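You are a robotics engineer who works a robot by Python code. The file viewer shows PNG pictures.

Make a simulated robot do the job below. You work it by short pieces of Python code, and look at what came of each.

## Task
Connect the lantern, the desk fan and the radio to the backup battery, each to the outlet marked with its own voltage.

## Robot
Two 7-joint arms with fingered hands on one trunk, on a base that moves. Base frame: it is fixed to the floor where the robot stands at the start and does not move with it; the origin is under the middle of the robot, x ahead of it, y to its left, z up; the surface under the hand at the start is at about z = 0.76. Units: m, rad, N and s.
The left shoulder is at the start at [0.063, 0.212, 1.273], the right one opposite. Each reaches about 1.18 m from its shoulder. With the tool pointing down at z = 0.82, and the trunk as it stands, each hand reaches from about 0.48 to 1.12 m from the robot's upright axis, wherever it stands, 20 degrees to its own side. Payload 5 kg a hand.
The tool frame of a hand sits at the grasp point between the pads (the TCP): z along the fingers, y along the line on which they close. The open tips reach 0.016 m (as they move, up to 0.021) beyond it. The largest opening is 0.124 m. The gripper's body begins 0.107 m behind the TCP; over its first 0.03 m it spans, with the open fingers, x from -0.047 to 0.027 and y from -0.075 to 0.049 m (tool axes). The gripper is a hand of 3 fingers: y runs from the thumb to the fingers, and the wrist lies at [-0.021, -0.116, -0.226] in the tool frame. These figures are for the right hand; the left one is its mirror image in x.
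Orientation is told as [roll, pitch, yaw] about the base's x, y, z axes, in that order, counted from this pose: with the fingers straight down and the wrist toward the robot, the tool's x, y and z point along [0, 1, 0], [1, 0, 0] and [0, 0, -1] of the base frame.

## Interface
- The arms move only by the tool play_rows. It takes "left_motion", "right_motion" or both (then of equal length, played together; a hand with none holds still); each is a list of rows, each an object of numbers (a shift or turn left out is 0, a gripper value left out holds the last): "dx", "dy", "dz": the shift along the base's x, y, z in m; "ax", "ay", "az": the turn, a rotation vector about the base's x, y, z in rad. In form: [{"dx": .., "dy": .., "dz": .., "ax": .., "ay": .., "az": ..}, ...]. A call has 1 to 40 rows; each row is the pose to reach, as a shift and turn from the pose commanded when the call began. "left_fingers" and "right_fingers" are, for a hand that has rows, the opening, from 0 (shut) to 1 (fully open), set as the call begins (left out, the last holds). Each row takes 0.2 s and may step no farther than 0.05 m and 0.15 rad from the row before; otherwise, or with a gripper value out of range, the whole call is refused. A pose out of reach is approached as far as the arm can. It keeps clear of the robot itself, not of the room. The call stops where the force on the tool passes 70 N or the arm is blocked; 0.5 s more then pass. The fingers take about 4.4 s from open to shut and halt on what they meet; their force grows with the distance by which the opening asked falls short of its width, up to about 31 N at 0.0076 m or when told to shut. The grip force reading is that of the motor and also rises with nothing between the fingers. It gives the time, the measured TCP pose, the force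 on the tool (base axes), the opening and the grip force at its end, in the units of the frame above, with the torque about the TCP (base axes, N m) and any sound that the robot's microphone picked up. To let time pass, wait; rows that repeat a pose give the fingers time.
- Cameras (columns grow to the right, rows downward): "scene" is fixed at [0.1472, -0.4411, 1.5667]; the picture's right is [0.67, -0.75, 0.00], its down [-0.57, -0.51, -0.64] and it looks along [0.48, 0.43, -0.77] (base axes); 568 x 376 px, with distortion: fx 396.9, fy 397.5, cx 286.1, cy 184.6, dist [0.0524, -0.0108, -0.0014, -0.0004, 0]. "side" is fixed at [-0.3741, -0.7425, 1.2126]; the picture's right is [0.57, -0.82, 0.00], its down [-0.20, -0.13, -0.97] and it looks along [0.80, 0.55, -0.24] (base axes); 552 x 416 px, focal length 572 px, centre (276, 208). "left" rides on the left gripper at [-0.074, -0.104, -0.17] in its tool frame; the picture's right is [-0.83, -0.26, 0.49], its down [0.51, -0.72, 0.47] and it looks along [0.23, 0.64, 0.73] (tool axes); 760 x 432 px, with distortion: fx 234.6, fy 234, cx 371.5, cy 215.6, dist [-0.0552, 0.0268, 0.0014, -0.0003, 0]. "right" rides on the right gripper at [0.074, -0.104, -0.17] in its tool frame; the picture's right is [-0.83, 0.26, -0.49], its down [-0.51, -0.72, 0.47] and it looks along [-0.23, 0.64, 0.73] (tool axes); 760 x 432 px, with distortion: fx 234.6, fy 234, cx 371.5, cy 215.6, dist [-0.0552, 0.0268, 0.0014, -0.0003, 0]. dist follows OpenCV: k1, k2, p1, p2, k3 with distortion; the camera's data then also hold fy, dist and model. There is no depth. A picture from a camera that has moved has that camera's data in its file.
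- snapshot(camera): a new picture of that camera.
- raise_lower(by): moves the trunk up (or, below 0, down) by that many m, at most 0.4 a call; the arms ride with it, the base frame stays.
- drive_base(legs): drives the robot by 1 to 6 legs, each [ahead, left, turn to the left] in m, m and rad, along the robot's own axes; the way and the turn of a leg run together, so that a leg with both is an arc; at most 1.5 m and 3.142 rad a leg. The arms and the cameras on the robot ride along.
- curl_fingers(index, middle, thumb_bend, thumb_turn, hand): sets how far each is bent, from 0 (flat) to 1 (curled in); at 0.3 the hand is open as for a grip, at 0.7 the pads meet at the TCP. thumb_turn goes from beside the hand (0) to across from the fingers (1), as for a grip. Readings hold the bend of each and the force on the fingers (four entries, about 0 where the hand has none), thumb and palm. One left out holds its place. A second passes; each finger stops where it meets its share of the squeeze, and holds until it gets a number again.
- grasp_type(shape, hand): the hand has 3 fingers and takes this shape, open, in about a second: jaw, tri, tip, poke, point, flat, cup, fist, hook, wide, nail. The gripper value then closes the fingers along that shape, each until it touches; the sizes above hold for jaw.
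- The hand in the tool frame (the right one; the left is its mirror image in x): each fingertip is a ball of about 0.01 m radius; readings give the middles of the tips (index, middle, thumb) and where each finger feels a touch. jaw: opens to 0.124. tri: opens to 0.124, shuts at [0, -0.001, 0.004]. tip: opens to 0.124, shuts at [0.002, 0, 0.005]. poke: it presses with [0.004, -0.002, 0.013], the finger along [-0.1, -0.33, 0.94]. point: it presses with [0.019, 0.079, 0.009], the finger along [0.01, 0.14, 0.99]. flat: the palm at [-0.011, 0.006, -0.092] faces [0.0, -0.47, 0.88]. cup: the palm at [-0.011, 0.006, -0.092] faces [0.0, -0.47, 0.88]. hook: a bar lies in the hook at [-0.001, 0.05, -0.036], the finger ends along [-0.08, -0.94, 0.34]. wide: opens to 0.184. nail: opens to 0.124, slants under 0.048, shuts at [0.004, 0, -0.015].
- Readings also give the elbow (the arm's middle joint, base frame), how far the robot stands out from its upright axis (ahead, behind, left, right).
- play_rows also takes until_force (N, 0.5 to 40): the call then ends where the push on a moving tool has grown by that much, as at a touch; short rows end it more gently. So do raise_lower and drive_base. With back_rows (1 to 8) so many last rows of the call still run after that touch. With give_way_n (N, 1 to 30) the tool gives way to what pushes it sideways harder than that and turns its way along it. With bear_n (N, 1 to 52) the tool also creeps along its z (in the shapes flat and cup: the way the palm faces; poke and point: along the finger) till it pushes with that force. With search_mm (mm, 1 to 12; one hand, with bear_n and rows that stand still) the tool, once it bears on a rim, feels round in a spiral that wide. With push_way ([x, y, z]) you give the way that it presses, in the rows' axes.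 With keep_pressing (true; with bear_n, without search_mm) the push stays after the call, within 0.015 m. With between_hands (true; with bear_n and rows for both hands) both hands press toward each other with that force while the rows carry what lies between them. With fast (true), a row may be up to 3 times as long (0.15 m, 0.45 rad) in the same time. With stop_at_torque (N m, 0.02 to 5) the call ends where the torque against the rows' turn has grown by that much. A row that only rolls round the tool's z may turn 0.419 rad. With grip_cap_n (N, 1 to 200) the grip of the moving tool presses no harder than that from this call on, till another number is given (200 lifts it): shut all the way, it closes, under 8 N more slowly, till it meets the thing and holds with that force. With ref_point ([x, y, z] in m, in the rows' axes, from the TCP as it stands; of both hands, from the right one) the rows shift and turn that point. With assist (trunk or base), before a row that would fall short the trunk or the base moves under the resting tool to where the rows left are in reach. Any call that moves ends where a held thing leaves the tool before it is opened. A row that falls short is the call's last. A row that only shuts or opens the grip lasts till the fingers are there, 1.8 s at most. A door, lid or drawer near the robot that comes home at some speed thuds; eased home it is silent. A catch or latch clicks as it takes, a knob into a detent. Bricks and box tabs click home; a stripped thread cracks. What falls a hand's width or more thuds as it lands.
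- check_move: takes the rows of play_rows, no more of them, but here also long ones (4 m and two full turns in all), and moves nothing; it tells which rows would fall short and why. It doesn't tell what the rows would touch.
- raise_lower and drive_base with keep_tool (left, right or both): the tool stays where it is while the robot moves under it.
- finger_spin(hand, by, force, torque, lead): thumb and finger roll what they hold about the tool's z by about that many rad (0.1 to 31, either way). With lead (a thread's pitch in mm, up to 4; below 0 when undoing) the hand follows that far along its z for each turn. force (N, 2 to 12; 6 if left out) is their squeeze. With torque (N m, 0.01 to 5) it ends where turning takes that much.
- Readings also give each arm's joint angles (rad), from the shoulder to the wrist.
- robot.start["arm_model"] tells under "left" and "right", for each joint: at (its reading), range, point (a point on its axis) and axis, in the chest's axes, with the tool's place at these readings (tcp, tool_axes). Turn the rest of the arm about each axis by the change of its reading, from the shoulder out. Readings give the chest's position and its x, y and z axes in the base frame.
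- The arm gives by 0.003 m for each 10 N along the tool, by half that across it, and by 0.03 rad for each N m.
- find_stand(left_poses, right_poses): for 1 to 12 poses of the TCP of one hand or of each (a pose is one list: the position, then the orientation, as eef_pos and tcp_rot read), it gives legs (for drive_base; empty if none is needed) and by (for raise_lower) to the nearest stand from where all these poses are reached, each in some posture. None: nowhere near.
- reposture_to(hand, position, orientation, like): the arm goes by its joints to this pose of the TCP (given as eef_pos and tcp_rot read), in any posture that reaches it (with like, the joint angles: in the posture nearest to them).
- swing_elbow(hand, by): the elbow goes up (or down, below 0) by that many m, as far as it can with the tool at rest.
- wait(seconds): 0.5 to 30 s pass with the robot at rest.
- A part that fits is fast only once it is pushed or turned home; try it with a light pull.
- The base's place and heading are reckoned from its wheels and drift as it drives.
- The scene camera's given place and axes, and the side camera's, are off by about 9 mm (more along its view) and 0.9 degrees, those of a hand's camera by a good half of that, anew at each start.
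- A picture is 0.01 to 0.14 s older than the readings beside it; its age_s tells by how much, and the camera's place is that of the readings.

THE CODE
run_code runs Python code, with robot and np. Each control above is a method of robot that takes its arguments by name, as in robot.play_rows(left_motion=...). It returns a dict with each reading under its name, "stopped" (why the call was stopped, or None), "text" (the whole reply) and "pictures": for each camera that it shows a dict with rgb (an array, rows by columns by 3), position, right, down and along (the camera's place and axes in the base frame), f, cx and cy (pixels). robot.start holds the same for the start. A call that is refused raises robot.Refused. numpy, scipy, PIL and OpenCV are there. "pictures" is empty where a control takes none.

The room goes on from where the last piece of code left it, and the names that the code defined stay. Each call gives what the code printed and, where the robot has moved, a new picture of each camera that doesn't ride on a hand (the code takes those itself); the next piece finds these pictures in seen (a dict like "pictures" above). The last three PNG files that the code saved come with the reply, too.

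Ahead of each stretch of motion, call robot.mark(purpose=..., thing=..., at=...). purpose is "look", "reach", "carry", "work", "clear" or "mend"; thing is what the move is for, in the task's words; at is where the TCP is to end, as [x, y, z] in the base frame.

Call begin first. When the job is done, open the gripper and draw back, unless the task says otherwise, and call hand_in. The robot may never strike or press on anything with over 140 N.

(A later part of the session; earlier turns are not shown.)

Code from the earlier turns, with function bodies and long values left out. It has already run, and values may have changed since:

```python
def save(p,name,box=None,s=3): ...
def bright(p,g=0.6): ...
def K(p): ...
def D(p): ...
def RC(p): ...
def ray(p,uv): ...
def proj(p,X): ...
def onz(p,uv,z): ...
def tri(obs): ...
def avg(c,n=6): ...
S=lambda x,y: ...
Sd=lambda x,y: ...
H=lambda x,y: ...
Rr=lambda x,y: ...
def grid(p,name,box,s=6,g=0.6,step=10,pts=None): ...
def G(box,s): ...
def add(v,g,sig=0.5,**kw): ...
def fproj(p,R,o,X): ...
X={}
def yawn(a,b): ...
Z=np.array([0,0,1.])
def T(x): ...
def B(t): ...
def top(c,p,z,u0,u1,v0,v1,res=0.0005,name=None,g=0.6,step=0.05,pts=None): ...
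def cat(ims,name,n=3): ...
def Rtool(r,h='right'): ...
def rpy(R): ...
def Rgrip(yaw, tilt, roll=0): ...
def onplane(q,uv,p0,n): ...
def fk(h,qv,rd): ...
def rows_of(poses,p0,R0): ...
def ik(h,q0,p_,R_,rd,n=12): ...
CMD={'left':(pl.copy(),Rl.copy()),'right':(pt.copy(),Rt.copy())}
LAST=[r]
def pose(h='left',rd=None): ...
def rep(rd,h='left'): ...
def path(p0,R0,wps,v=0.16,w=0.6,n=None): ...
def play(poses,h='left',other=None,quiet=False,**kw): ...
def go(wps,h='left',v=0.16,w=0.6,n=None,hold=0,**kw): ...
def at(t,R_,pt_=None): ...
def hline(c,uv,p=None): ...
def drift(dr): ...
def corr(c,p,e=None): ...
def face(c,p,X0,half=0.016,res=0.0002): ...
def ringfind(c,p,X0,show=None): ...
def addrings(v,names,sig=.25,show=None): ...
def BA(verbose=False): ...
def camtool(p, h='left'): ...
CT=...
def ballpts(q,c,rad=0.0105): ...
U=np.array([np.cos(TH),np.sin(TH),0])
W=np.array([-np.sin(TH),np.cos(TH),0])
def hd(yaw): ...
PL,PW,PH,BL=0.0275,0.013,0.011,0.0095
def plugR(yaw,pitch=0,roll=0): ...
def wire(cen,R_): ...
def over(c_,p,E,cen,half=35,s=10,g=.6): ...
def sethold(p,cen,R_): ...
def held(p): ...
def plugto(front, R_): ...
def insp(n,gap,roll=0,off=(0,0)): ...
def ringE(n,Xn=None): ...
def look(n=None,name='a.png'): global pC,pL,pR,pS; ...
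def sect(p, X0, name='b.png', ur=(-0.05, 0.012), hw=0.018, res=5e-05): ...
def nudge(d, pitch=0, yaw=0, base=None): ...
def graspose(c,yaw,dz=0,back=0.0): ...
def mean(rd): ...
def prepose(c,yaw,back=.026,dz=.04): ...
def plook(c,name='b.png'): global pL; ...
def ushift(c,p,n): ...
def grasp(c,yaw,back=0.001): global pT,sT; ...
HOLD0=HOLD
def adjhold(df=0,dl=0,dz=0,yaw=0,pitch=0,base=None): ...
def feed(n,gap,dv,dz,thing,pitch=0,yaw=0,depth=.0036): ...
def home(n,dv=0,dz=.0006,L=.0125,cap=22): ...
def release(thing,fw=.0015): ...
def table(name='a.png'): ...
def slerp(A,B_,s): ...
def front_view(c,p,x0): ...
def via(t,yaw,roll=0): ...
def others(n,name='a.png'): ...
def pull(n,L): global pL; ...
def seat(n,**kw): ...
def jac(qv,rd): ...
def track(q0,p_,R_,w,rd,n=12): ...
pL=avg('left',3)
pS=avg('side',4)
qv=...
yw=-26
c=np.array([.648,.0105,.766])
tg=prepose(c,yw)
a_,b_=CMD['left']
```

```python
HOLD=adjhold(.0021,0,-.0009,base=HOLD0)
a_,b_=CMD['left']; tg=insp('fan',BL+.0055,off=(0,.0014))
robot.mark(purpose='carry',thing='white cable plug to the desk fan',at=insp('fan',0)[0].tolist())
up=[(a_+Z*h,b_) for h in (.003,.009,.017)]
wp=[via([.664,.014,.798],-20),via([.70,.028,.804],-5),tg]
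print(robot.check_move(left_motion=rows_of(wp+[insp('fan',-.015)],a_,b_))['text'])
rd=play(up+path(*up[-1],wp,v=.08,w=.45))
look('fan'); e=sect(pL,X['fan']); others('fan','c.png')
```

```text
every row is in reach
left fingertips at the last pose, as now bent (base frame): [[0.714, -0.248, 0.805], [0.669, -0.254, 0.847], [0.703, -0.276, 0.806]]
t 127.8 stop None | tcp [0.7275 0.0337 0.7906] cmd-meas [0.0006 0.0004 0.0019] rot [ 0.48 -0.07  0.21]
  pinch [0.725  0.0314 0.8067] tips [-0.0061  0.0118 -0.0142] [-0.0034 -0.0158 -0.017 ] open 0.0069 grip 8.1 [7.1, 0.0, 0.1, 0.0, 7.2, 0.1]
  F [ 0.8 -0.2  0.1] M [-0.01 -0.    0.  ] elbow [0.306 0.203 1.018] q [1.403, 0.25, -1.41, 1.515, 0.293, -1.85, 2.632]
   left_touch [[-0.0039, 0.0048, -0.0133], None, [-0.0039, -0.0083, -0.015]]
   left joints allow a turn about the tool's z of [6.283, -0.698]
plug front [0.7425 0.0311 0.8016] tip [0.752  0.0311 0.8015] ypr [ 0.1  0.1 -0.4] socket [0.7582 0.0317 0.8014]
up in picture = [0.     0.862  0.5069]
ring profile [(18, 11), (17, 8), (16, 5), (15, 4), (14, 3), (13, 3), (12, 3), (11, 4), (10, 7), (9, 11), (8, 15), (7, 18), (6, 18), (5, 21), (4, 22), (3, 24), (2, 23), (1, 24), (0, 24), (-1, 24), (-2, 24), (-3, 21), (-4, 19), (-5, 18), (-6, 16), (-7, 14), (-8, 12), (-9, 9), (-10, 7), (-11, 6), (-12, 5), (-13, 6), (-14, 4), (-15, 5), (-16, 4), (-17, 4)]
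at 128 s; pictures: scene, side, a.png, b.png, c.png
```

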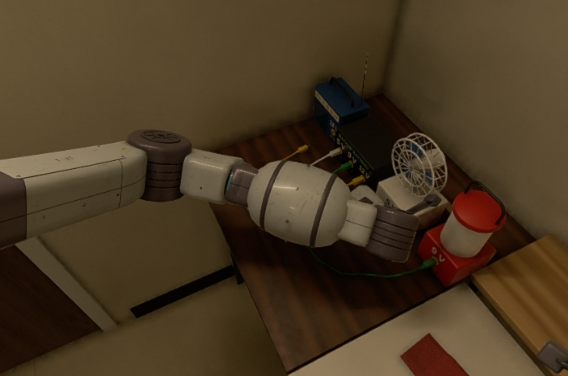

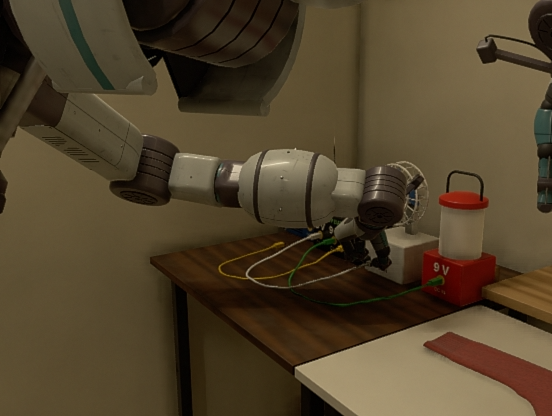

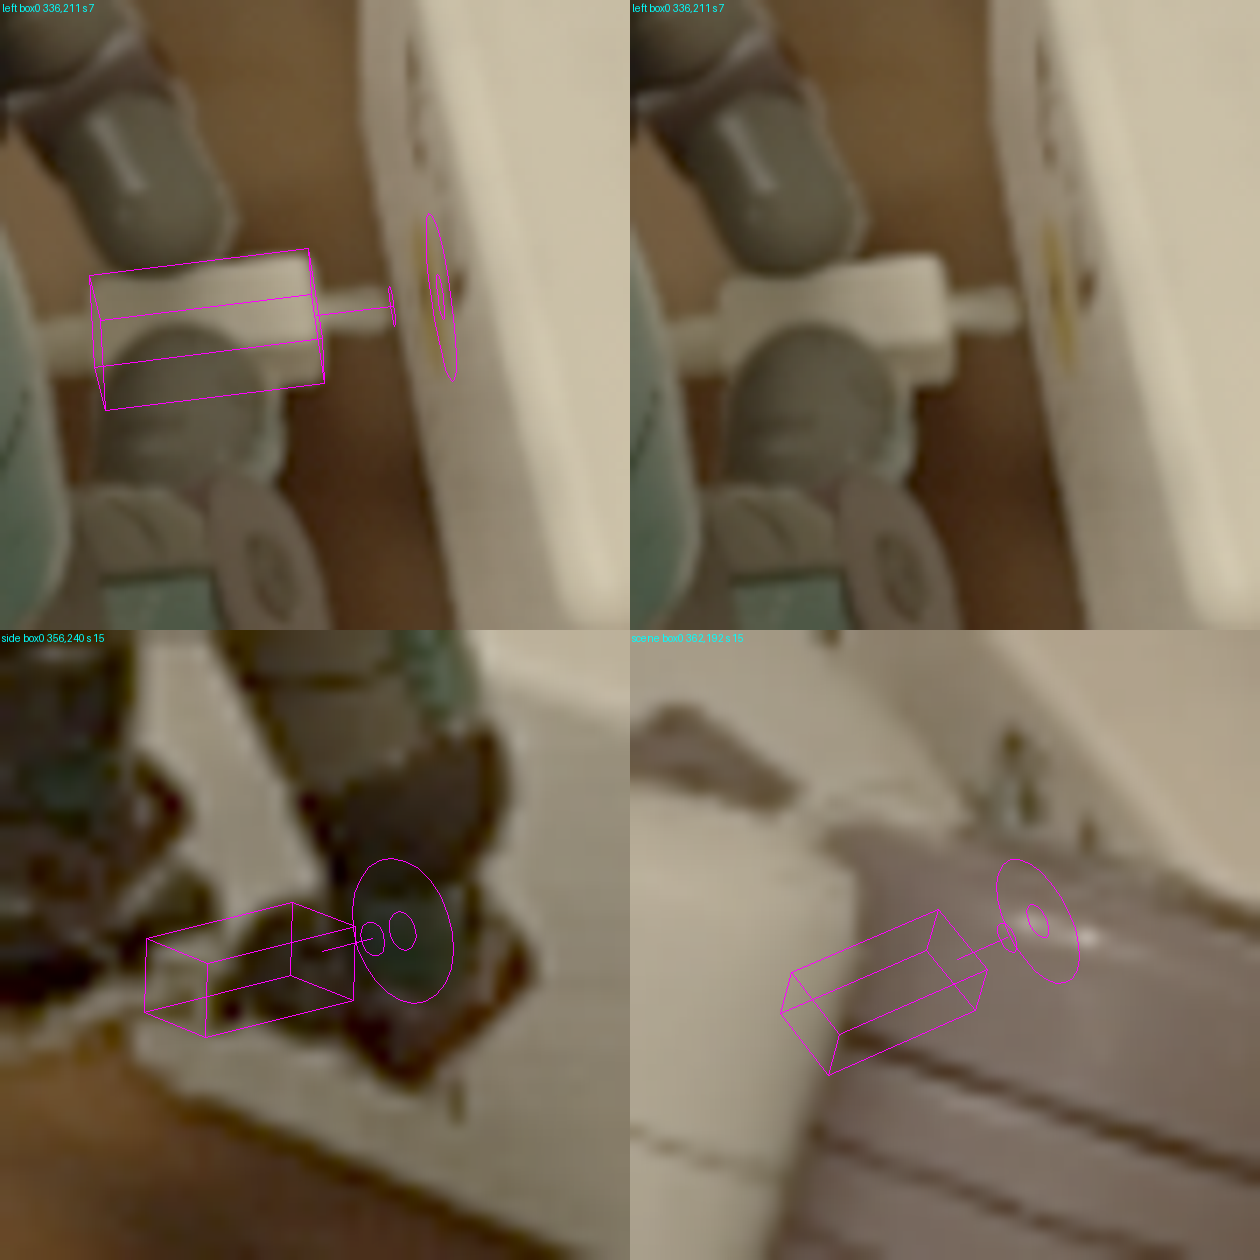

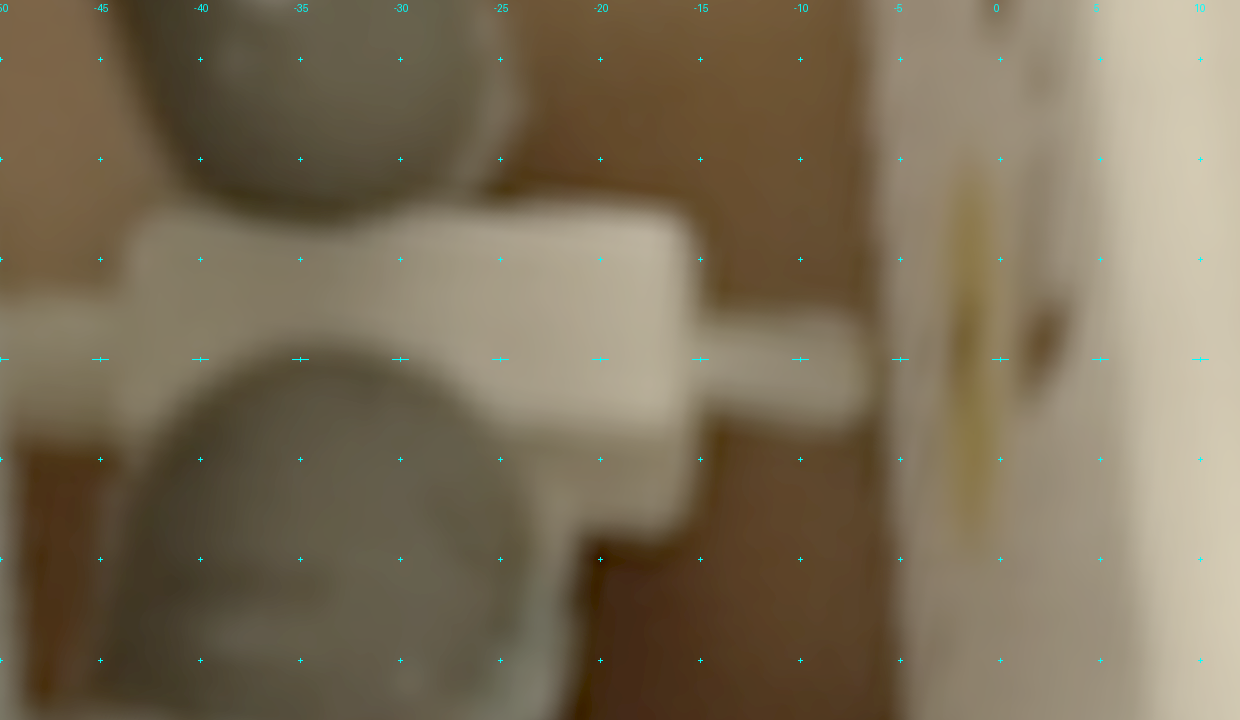

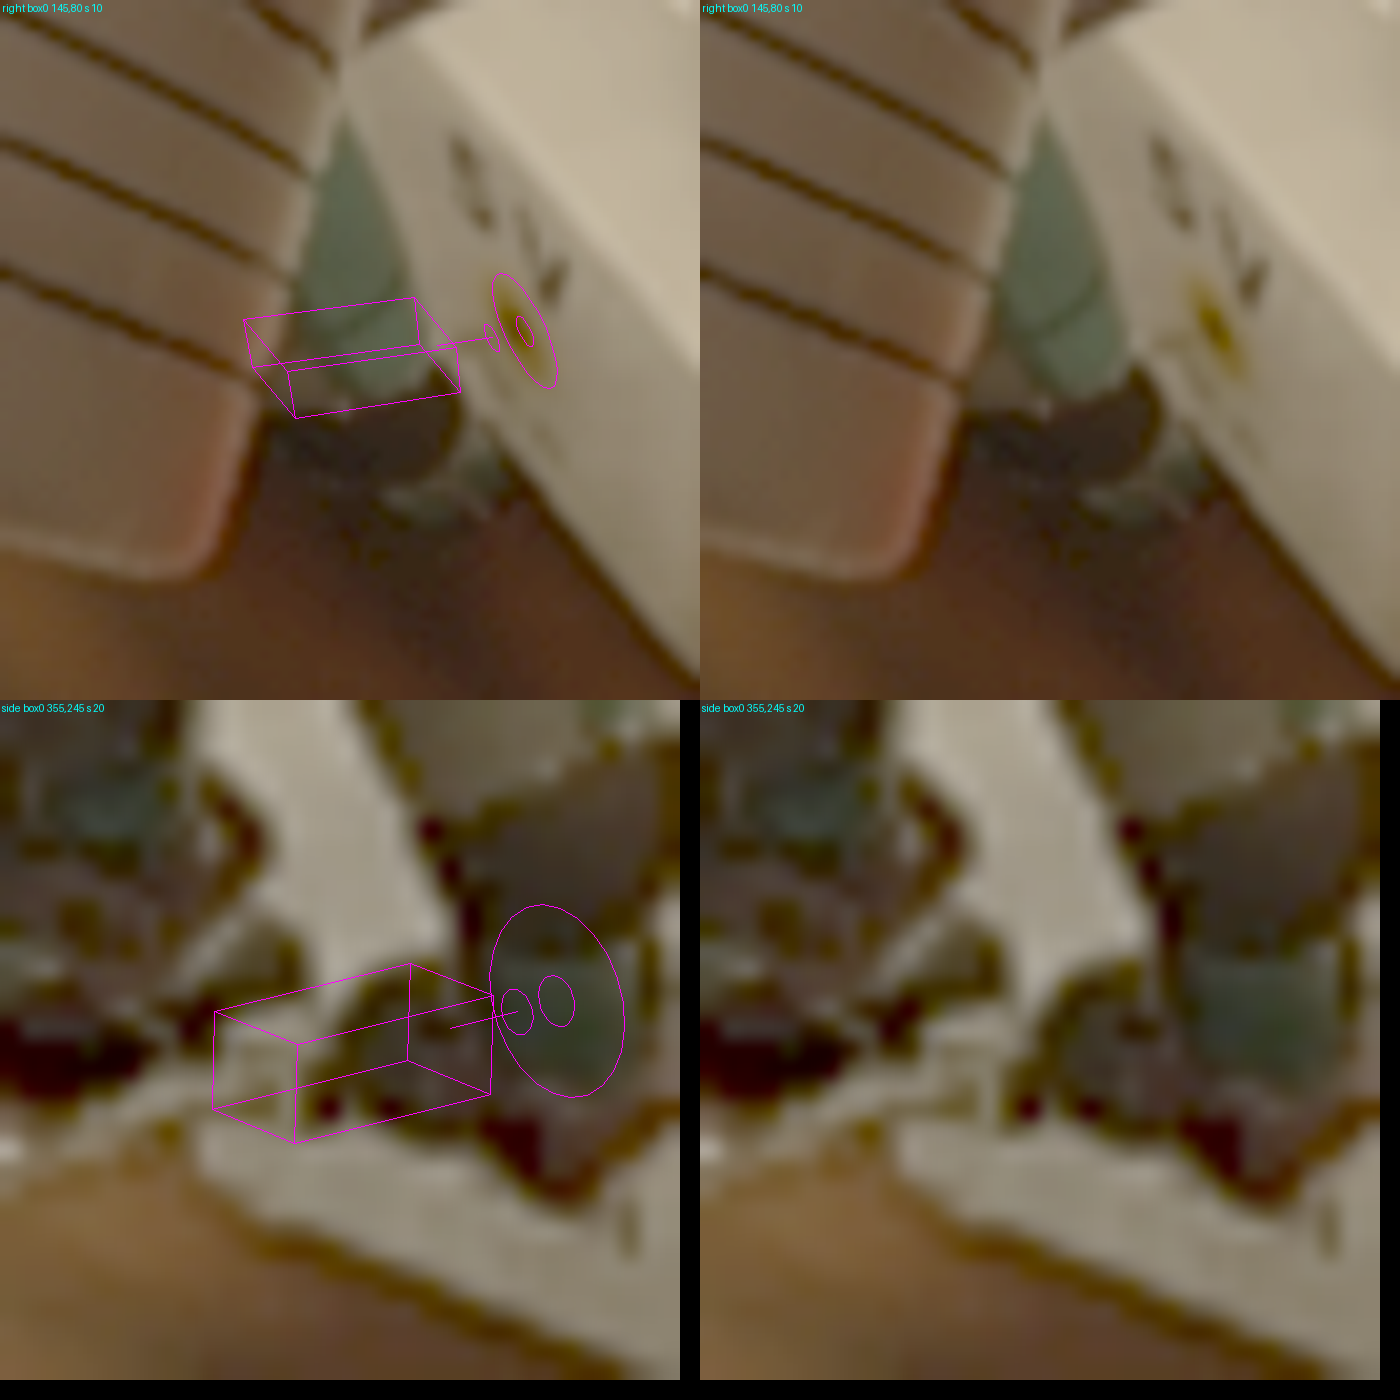

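```python
rd=feed('fan',.0046,.0004,.0005,'white plug into the desk fan')
```

```text
t 129.9 stop None | tcp [0.7354 0.0328 0.7908] cmd-meas [0.0009 0.0016 0.0022] rot [0.35 0.02 0.27]
  pinch [0.7332 0.0304 0.8072] tips [-0.0069  0.0114 -0.0145] [-0.0034 -0.0158 -0.017 ] open 0.0072 grip 15.1 [10.8, 0.0, 0.0, 0.0, 11.1, 0.0]
  F [-3.6 -1.  -0.3] M [-0.02 -0.02  0.  ] elbow [0.31  0.198 1.018] q [1.407, 0.239, -1.408, 1.492, 0.288, -1.838, 2.625]
   left_mean force [-2.37, 0.81, 0.06]
   left_touch [[-0.004, 0.0051, -0.0119], None, [-0.0061, -0.0078, -0.0128]]
   right_mean force [-0.01, -0.2, 0.04]
   left joints allow a turn about the tool's z of [6.283, -0.698]
mean [-2.4994 -0.1608  0.06  ]
plug front [0.7504 0.0307 0.8015] tip [0.7599 0.0306 0.8015] ypr [-0.1 -0.2 -0.3] socket [0.7582 0.0317 0.8014]
up in picture = [-0.      0.8602  0.5099]
ring profile [(18, 14), (17, 14), (16, 13), (15, 9), (14, 7), (13, 7), (12, 7), (11, 8), (10, 11), (9, 15), (8, 18), (7, 22), (6, 23), (5, 24), (4, 23), (3, 19), (2, 14), (1, 11), (0, 10), (-1, 13), (-2, 16), (-3, 18), (-4, 19), (-5, 19), (-6, 20), (-7, 19), (-8, 18), (-9, 16), (-10, 14), (-11, 10), (-12, 8), (-13, 8), (-14, 8), (-15, 8), (-16, 9), (-17, 9)]
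at 130 s; pictures: scene, side, a.png, b.png
```

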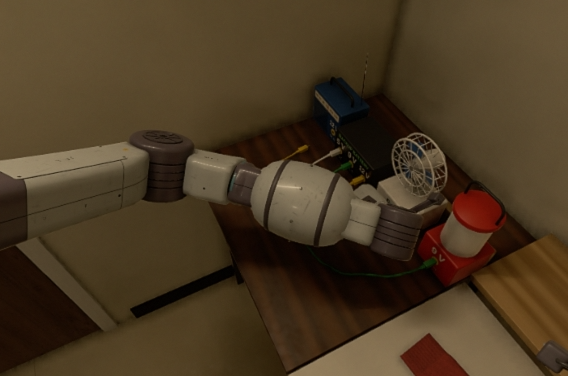

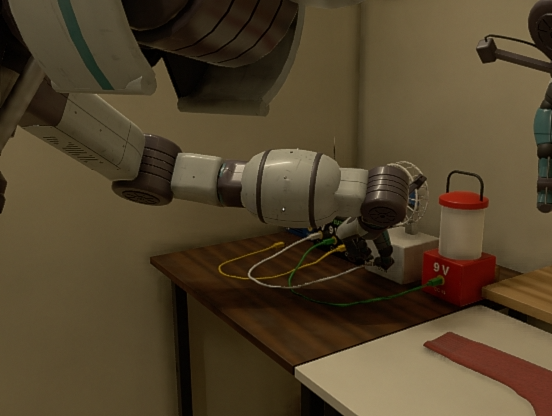

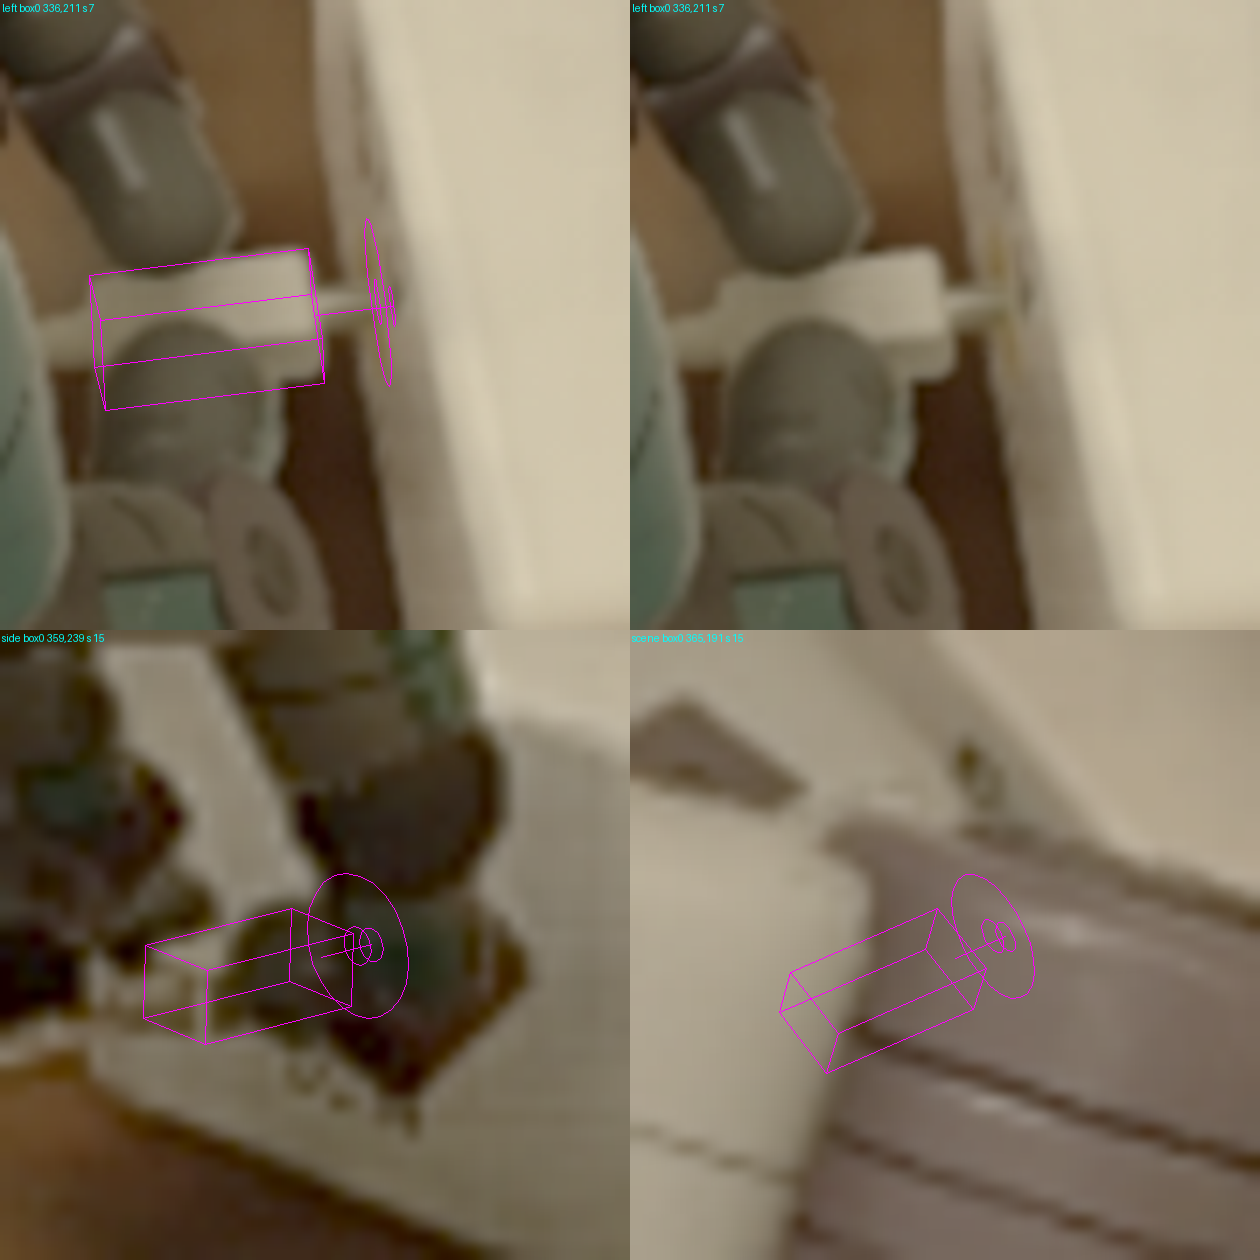

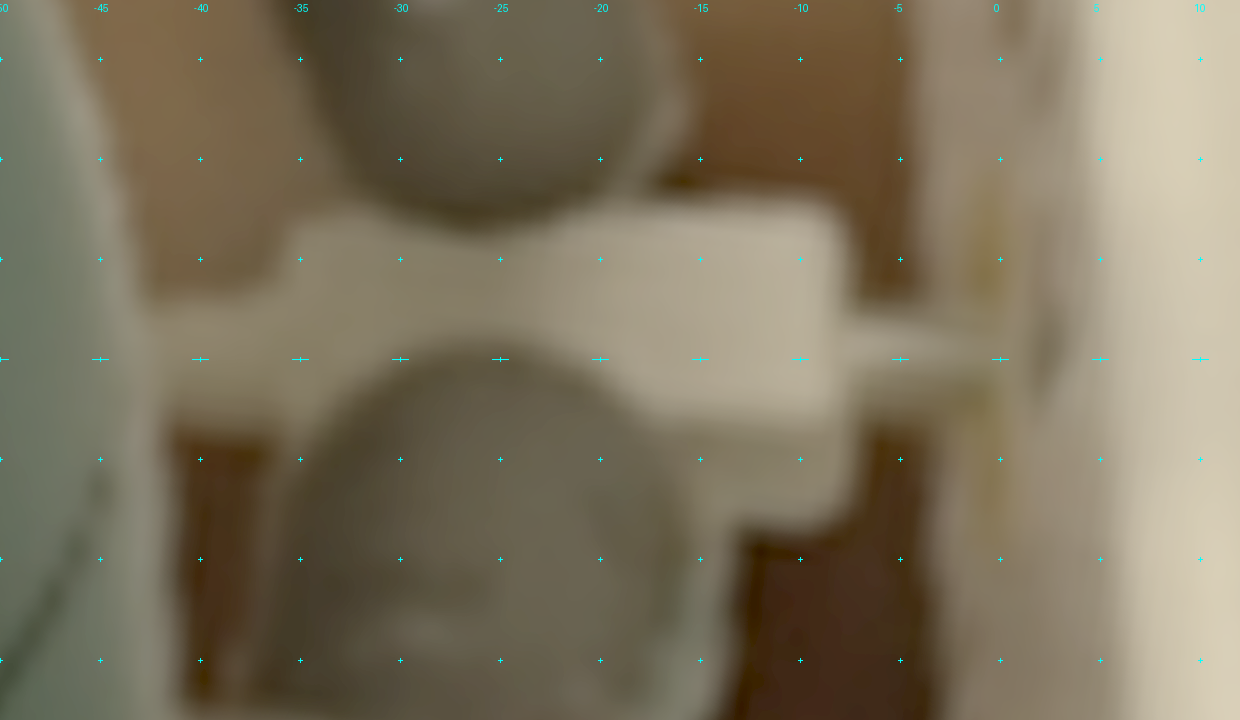

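```python
rd=seat('fan',dv=-.0004,dz=.0005,L=.014,cap=21)
```

```text
t 131.6 stop None | tcp [0.7465 0.0331 0.7934] cmd-meas [0.0038 0.001  0.0001] rot [0.24 0.   0.15]
  pinch [0.7432 0.0303 0.8093] tips [-0.0069  0.0114 -0.0145] [-0.0011 -0.016  -0.0172] open 0.0064 grip 20.9 [17.2, 0.0, 0.0, 0.0, 18.3, 0.1]
  F [-11.   -0.6  -0.1] M [-0.03 -0.14 -0.02] elbow [0.317 0.195 1.022] q [1.422, 0.223, -1.414, 1.456, 0.3, -1.822, 2.621]
   left_touch [[-0.0029, 0.0051, -0.0101], None, [-0.0019, -0.0076, -0.0105]]
   left joints allow a turn about the tool's z of [6.283, -0.698]
   heard snap
up in picture = [0.     0.8595 0.5112]
ring profile [(18, 9), (17, 10), (16, 12), (15, 12), (14, 10), (13, 7), (12, 6), (11, 8), (10, 8), (9, 7), (8, 5), (7, 3), (6, 0), (5, 1), (4, 2), (3, 1), (2, 2), (1, 3), (0, 5), (-1, 4), (-2, 4), (-3, 6), (-4, 5), (-5, 5), (-6, 3), (-7, 2), (-8, 4), (-9, 5), (-10, 8), (-11, 13), (-12, 13), (-13, 11), (-14, 11), (-15, 11), (-16, 11), (-17, 10)]
t 132.7 stop None | tcp [0.7433 0.0326 0.7918] cmd-meas [-0.0003  0.0015  0.0017] rot [ 0.47 -0.02  0.33]
  pinch [0.7405 0.0296 0.8077] tips [-0.0057  0.0115 -0.0138] [-0.003  -0.0168 -0.0175] open 0.0064 grip 14.2 [12.5, 0.0, 0.1, 0.0, 13.2, 0.1]
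  F [ 2.1 -0.6  0.3] M [-0.05 -0.02 -0.02] elbow [0.315 0.198 1.024] q [1.419, 0.229, -1.412, 1.468, 0.298, -1.827, 2.621]
   left_mean force [2.33, -1.26, 0.76]
   left_touch [[-0.0031, 0.0042, -0.0114], None, [-0.0017, -0.0086, -0.0117]]
   right_mean force [-0.01, 0.12, -0.16]
   left joints allow a turn about the tool's z of [6.283, -0.698]
pull [ 2.6351 -0.2701  0.76  ]
up in picture = [-0.      0.8613  0.5081]
ring profile [(18, 7), (17, 8), (16, 8), (15, 6), (14, 5), (13, 5), (12, 5), (11, 6), (10, 8), (9, 8), (8, 10), (7, 9), (6, 5), (5, 3), (4, 4), (3, 4), (2, 2), (1, 2), (0, 1), (-1, 0), (-2, 0), (-3, 2), (-4, 3), (-5, 5), (-6, 5), (-7, 5), (-8, 6), (-9, 6), (-10, 5), (-11, 5), (-12, 4), (-13, 5), (-14, 6), (-15, 7), (-16, 9), (-17, 11)]
at 133 s; pictures: scene, side, a.png, b.png
```

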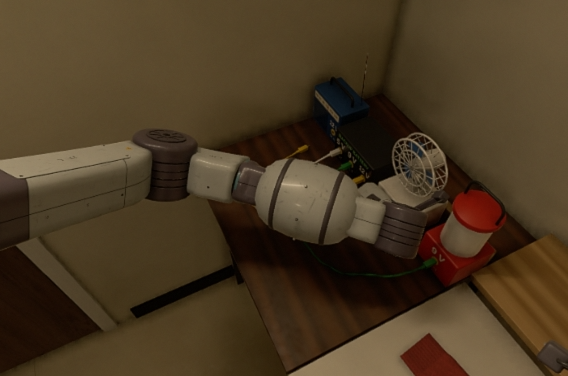

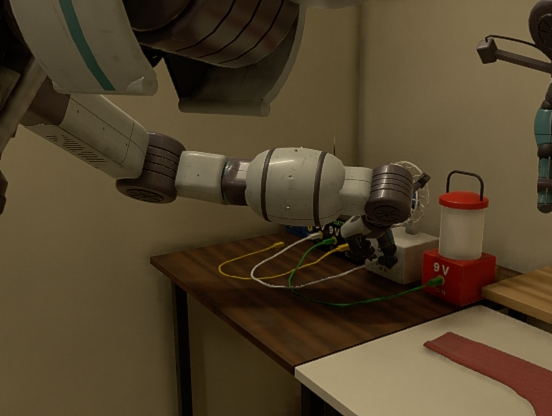

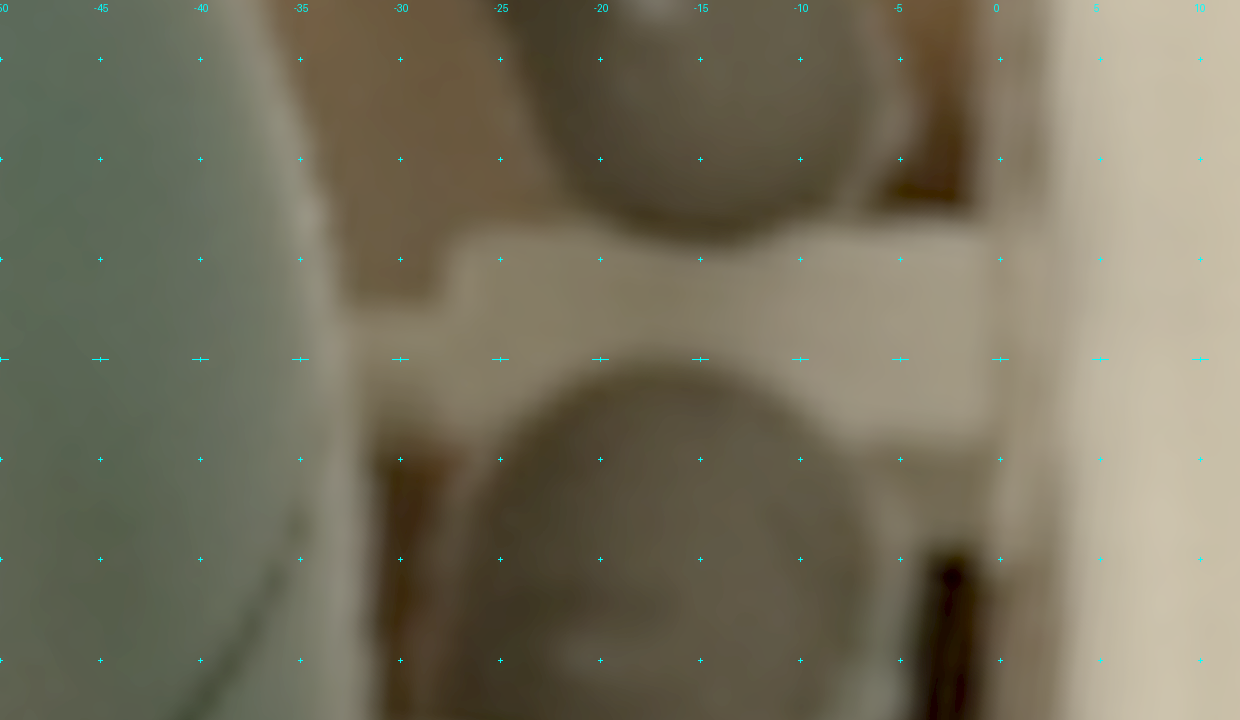

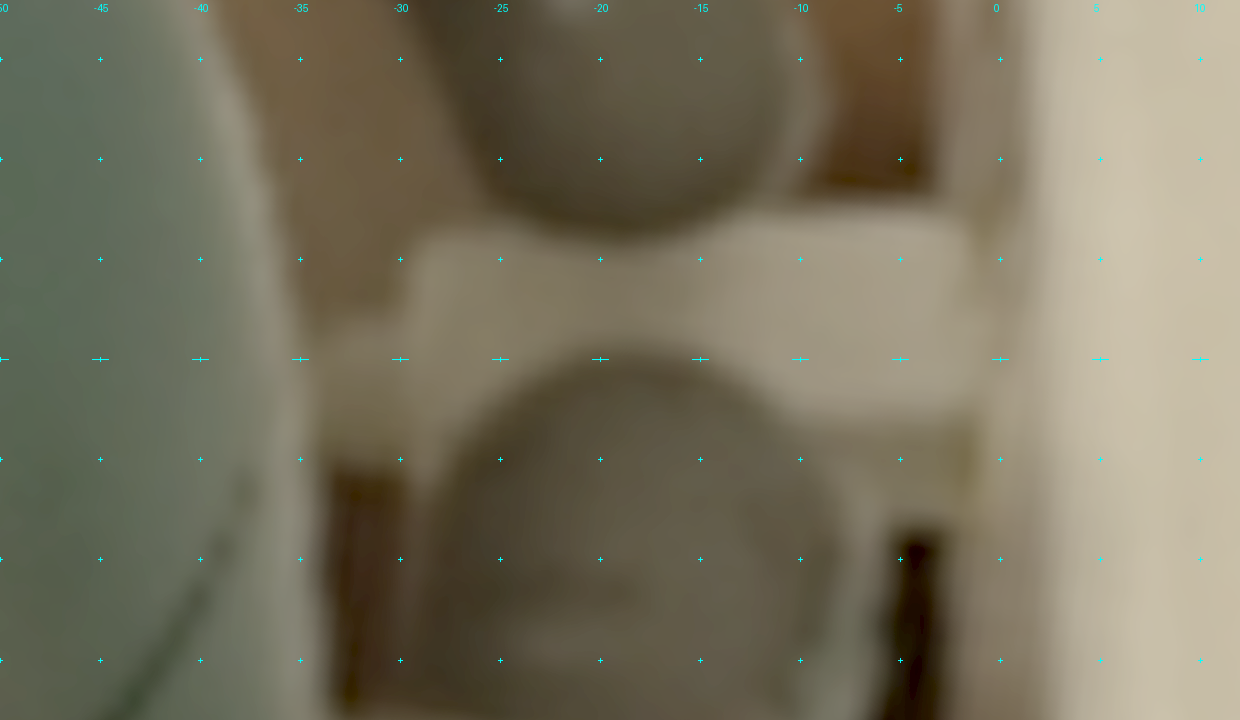

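```python
rd=release('white cable plug',.0015)
yw=7; c=np.array([.688,.336,.766]); tg=prepose(c,yw,back=.022); a_,b_=CMD['left']
pp=path(a_,b_,[((a_+tg[0])/2+Z*.025-U*.005,slerp(b_,tg[1],.5)),tg],v=.18)
qv=LAST[0]['left_joint angles']; ev=[]
for x in pp+[graspose(c,yw)]:
    qv=track(qv,*x,[1]*7,LAST[0],1); ev.append(T(fk('left',qv,LAST[0])[2][3])[1])
print(np.round(ev,3),qv)
if max(ev)<.368:
    robot.mark(purpose='reach',thing='other yellow cable plug',at=graspose(c,yw)[0].tolist())
    rd=play(pp); plook(c)
```

```text
t 134.3 stop None | tcp [0.7277 0.0327 0.8206] cmd-meas [0.0013 0.0014 0.0009] rot [0.34 0.08 0.33]
  pinch [0.7243 0.0315 0.8367] tips [-0.0052  0.022  -0.0153] [-0.0033 -0.0235 -0.0166] open 0.0252 grip 0.1 [0.0, 0.0, 0.1, 0.1, 0.0, 0.0]
  F [0.4 0.4 0.4] M [ 0.   -0.03  0.01] elbow [0.311 0.215 1.028] q [1.433, 0.26, -1.401, 1.555, 0.316, -1.888, 2.625]
   left joints allow a turn about the tool's z of [6.283, -0.524]
[0.221 0.235 0.252 0.27  0.287 0.304 0.318 0.33  0.339 0.345 0.35  0.352 0.332] [ 1.3938  0.6076 -1.3457  1.425   0.3396 -1.5372  2.5178]
t 137.2 stop None | tcp [0.6639 0.3326 0.7945] cmd-meas [0.0019 0.0022 0.001 ] rot [0.4  0.04 0.24]
  pinch [0.6608 0.3311 0.8107] tips [-0.0052  0.022  -0.0153] [-0.0033 -0.0235 -0.0166] open 0.0252 grip 0.1 [0.1, 0.1, 0.0, 0.0, 0.1, 0.0]
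  F [ 0.8 -0.3 -0.3] M [-0.04  0.02 -0.03] elbow [0.175 0.354 1.063] q [1.405, 0.674, -1.326, 1.559, 0.367, -1.606, 2.515]
   left joints allow a turn about the tool's z of [6.283, -1.222]
at 137 s; pictures: scene, side, a.png, b.png
```

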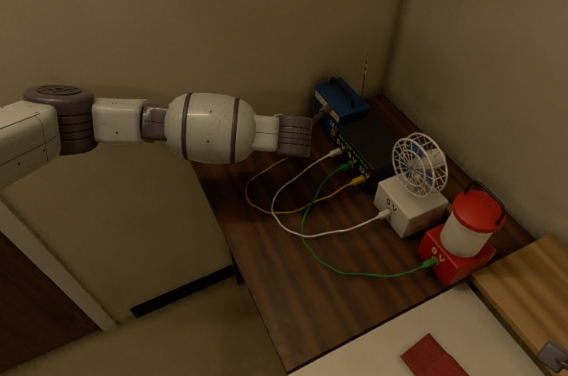

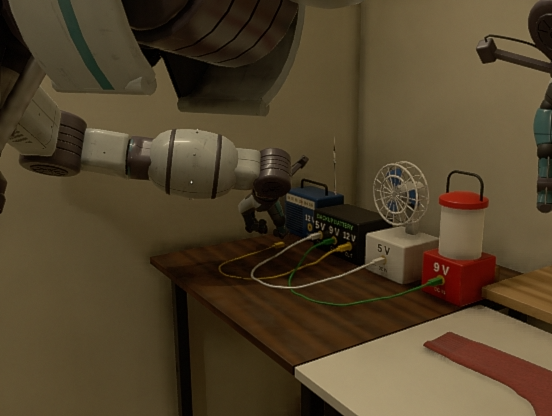

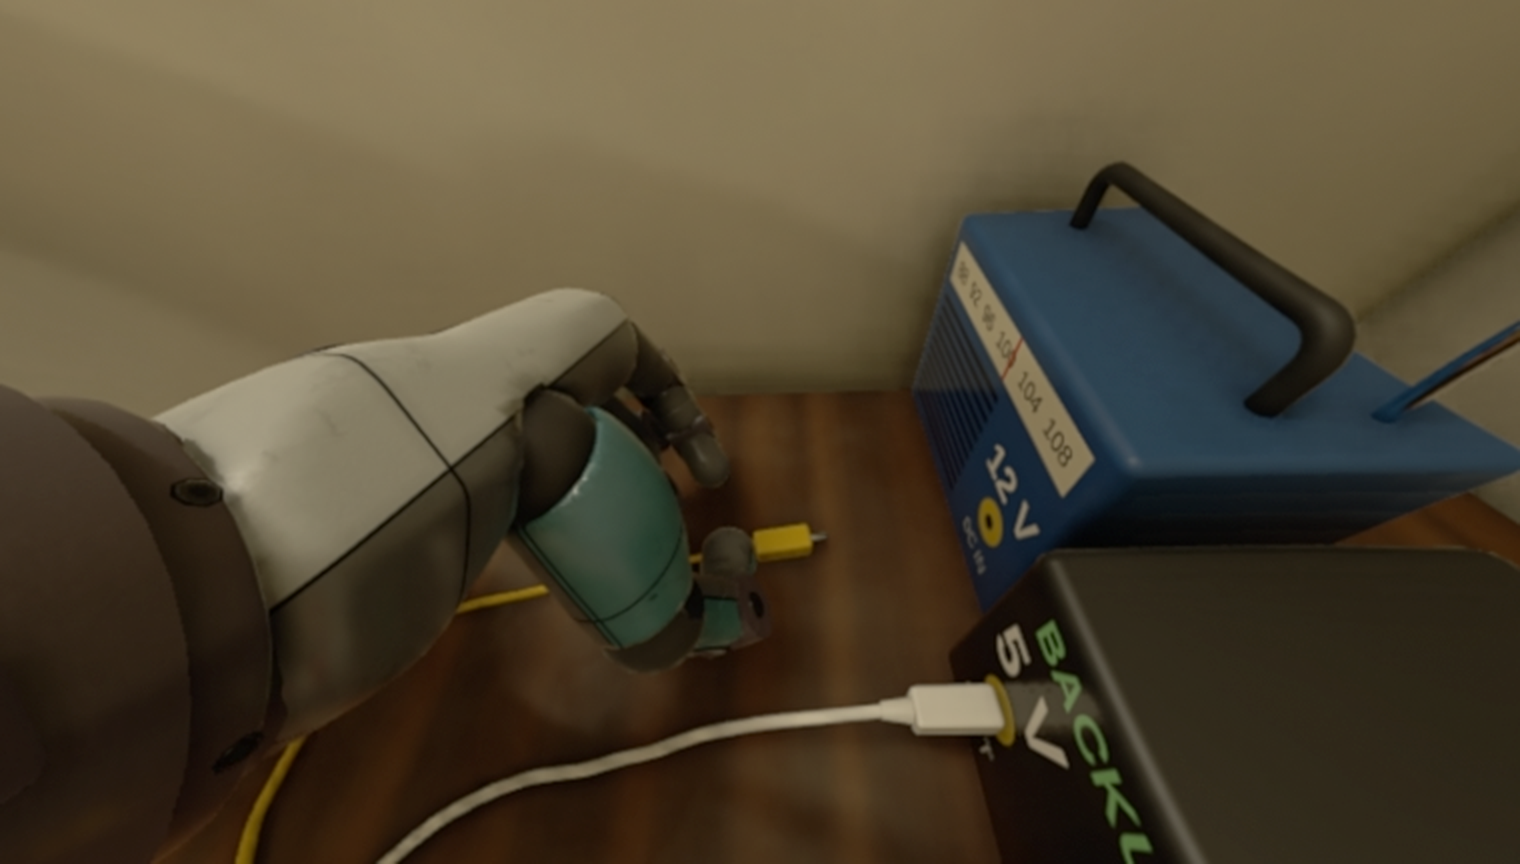

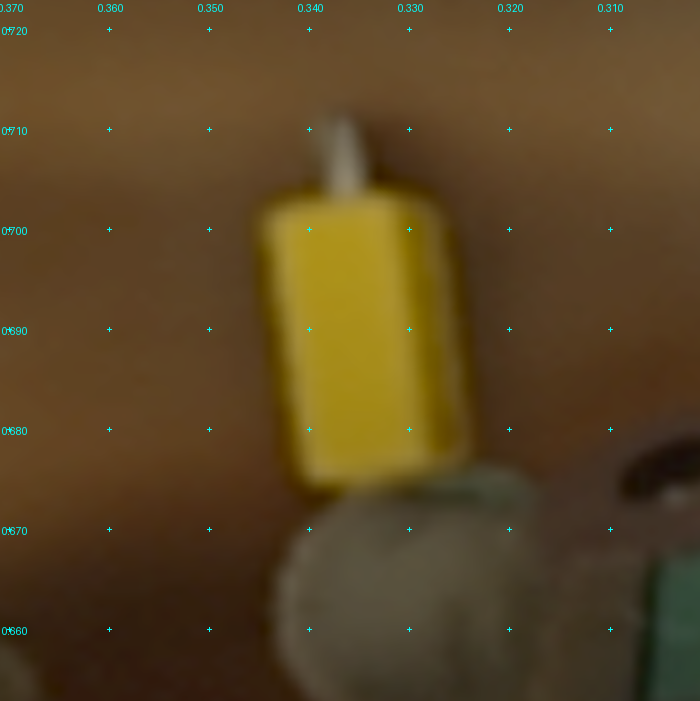

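```python
q=corr('left',pL); print('radio',ushift('left',pL,'radio'))
print('battery left edge',T(onz(q,(523,275),.862)),T(onz(q,(700,273),.862)),'foot',T(onz(q,(475,328),.762)),'radio top corners',T(onz(q,(566,233),.883)),T(onz(q,(762,230),.883)))
HOLD=adjhold(.0021,0,-.0007,base=HOLD0)
for roll in(-36,-42):
    qv=LAST[0]['left_joint angles']
    wp=[graspose(c,yw),via([.70,.334,.80],5,roll*.3),via([.722,.329,.805],1,roll*.85),insp('radio',.015,roll),insp('radio',-.012,roll)]
    for x in wp:
        qv=track(qv,*x,[1]*7,LAST[0],6); pts=fk('left',qv,LAST[0])[2]; print(qv.round(2),T(pts[3]).round(3),T(pts[5]).round(3),'cam',T(x[0]+x[1]@CT['left'][0]).round(3))
    print(robot.check_move(left_motion=rows_of(wp,*CMD['left']))['text'])
pS=avg('side',4); a0,R0_=camtool(pL)
balls=[((-.002,-.058,-.058),.015),((-.003,-.049,-.026),.012)]
def ballE(c_,p):
    E=[]
    for b_,r_ in balls:
        pts=ballpts(corr(c_,p),a0+R0_@np.array(b_),r_); E+=list(zip(pts[:-1],pts[1:]))
    return E
cc=a0+R0_@np.array([0,-.04,-.04])
cat([over('left',pL,ballE('left',pL),cc,70,5,.5),over('side',pS,ballE('side',pS),cc,25,14,.4)],'a.png',2)
```

```text
radio [ 0.47 -0.68  0.  ]
battery left edge [0.7593 0.2835 0.862 ] [0.8472 0.284  0.862 ] foot [0.7606 0.2821 0.762 ] radio top corners [0.7773 0.2961 0.883 ] [0.8592 0.2962 0.883 ]
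[ 1.39  0.61 -1.34  1.42  0.34 -1.54  2.52] [0.196 0.332 1.048] [0.604 0.192 0.947] cam [0.707 0.235 0.94 ]
[ 1.41  0.66 -1.25  1.46  0.52 -1.46  2.43] [0.183 0.349 1.064] [0.606 0.231 1.002] cam [0.71  0.268 0.99 ]
[ 1.4   0.66 -1.12  1.33  0.86 -1.3   2.21] [0.181 0.352 1.066] [0.619 0.306 1.027] cam [0.726 0.33  1.007]
[ 1.42  0.6  -1.09  1.2   0.95 -1.26  2.11] [0.205 0.337 1.065] [0.646 0.327 1.025] cam [0.753 0.347 1.002]
[ 1.45  0.54 -1.1   1.1   0.96 -1.25  2.07] [0.232 0.32  1.069] [0.673 0.327 1.025] cam [0.78  0.347 1.002]
every row is in reach
left fingertips at the last pose, as now bent (base frame): [[0.843, 0.027, 0.79], [0.811, 0.031, 0.832], [0.833, -0.008, 0.817]]
[ 1.39  0.61 -1.34  1.42  0.34 -1.54  2.52] [0.196 0.332 1.048] [0.604 0.192 0.947] cam [0.707 0.235 0.94 ]
[ 1.41  0.66 -1.24  1.45  0.55 -1.45  2.42] [0.181 0.351 1.064] [0.605 0.237 1.005] cam [0.709 0.274 0.992]
[ 1.39  0.66 -1.09  1.3   0.95 -1.28  2.16] [0.178 0.352 1.065] [0.619 0.326 1.028] cam [0.726 0.348 1.006]
[ 1.41  0.6  -1.05  1.15  1.06 -1.26  2.05] [0.205 0.336 1.063] [0.646 0.35  1.023] cam [0.753 0.368 0.999]
[ 1.44  0.54 -1.06  1.05  1.06 -1.25  2.01] [0.233 0.319 1.067] [0.673 0.35  1.023] cam [0.78  0.368 0.999]
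every row is in reach
left fingertips at the last pose, as now bent (base frame): [[0.842, 0.026, 0.787], [0.812, 0.034, 0.83], [0.834, -0.006, 0.818]]
at 137 s; pictures: scene, side, a.png
```

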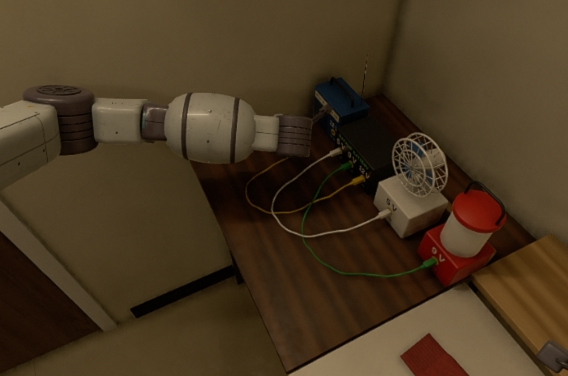

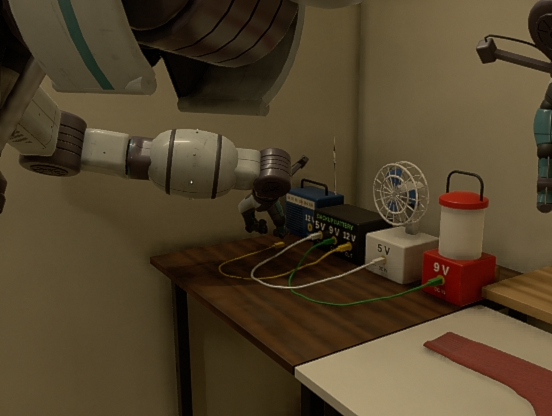

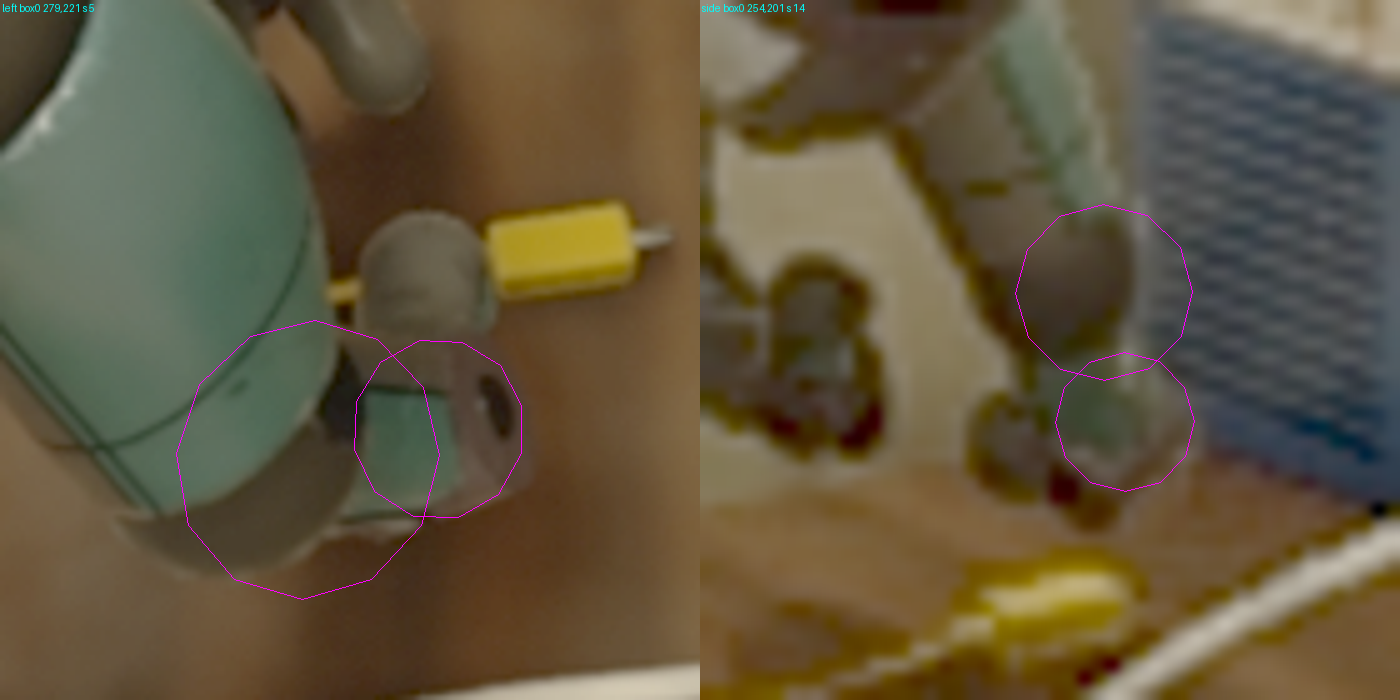

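```python
plook([.689,.3363])
```

```text
at 137 s; pictures: a.png, b.png
```

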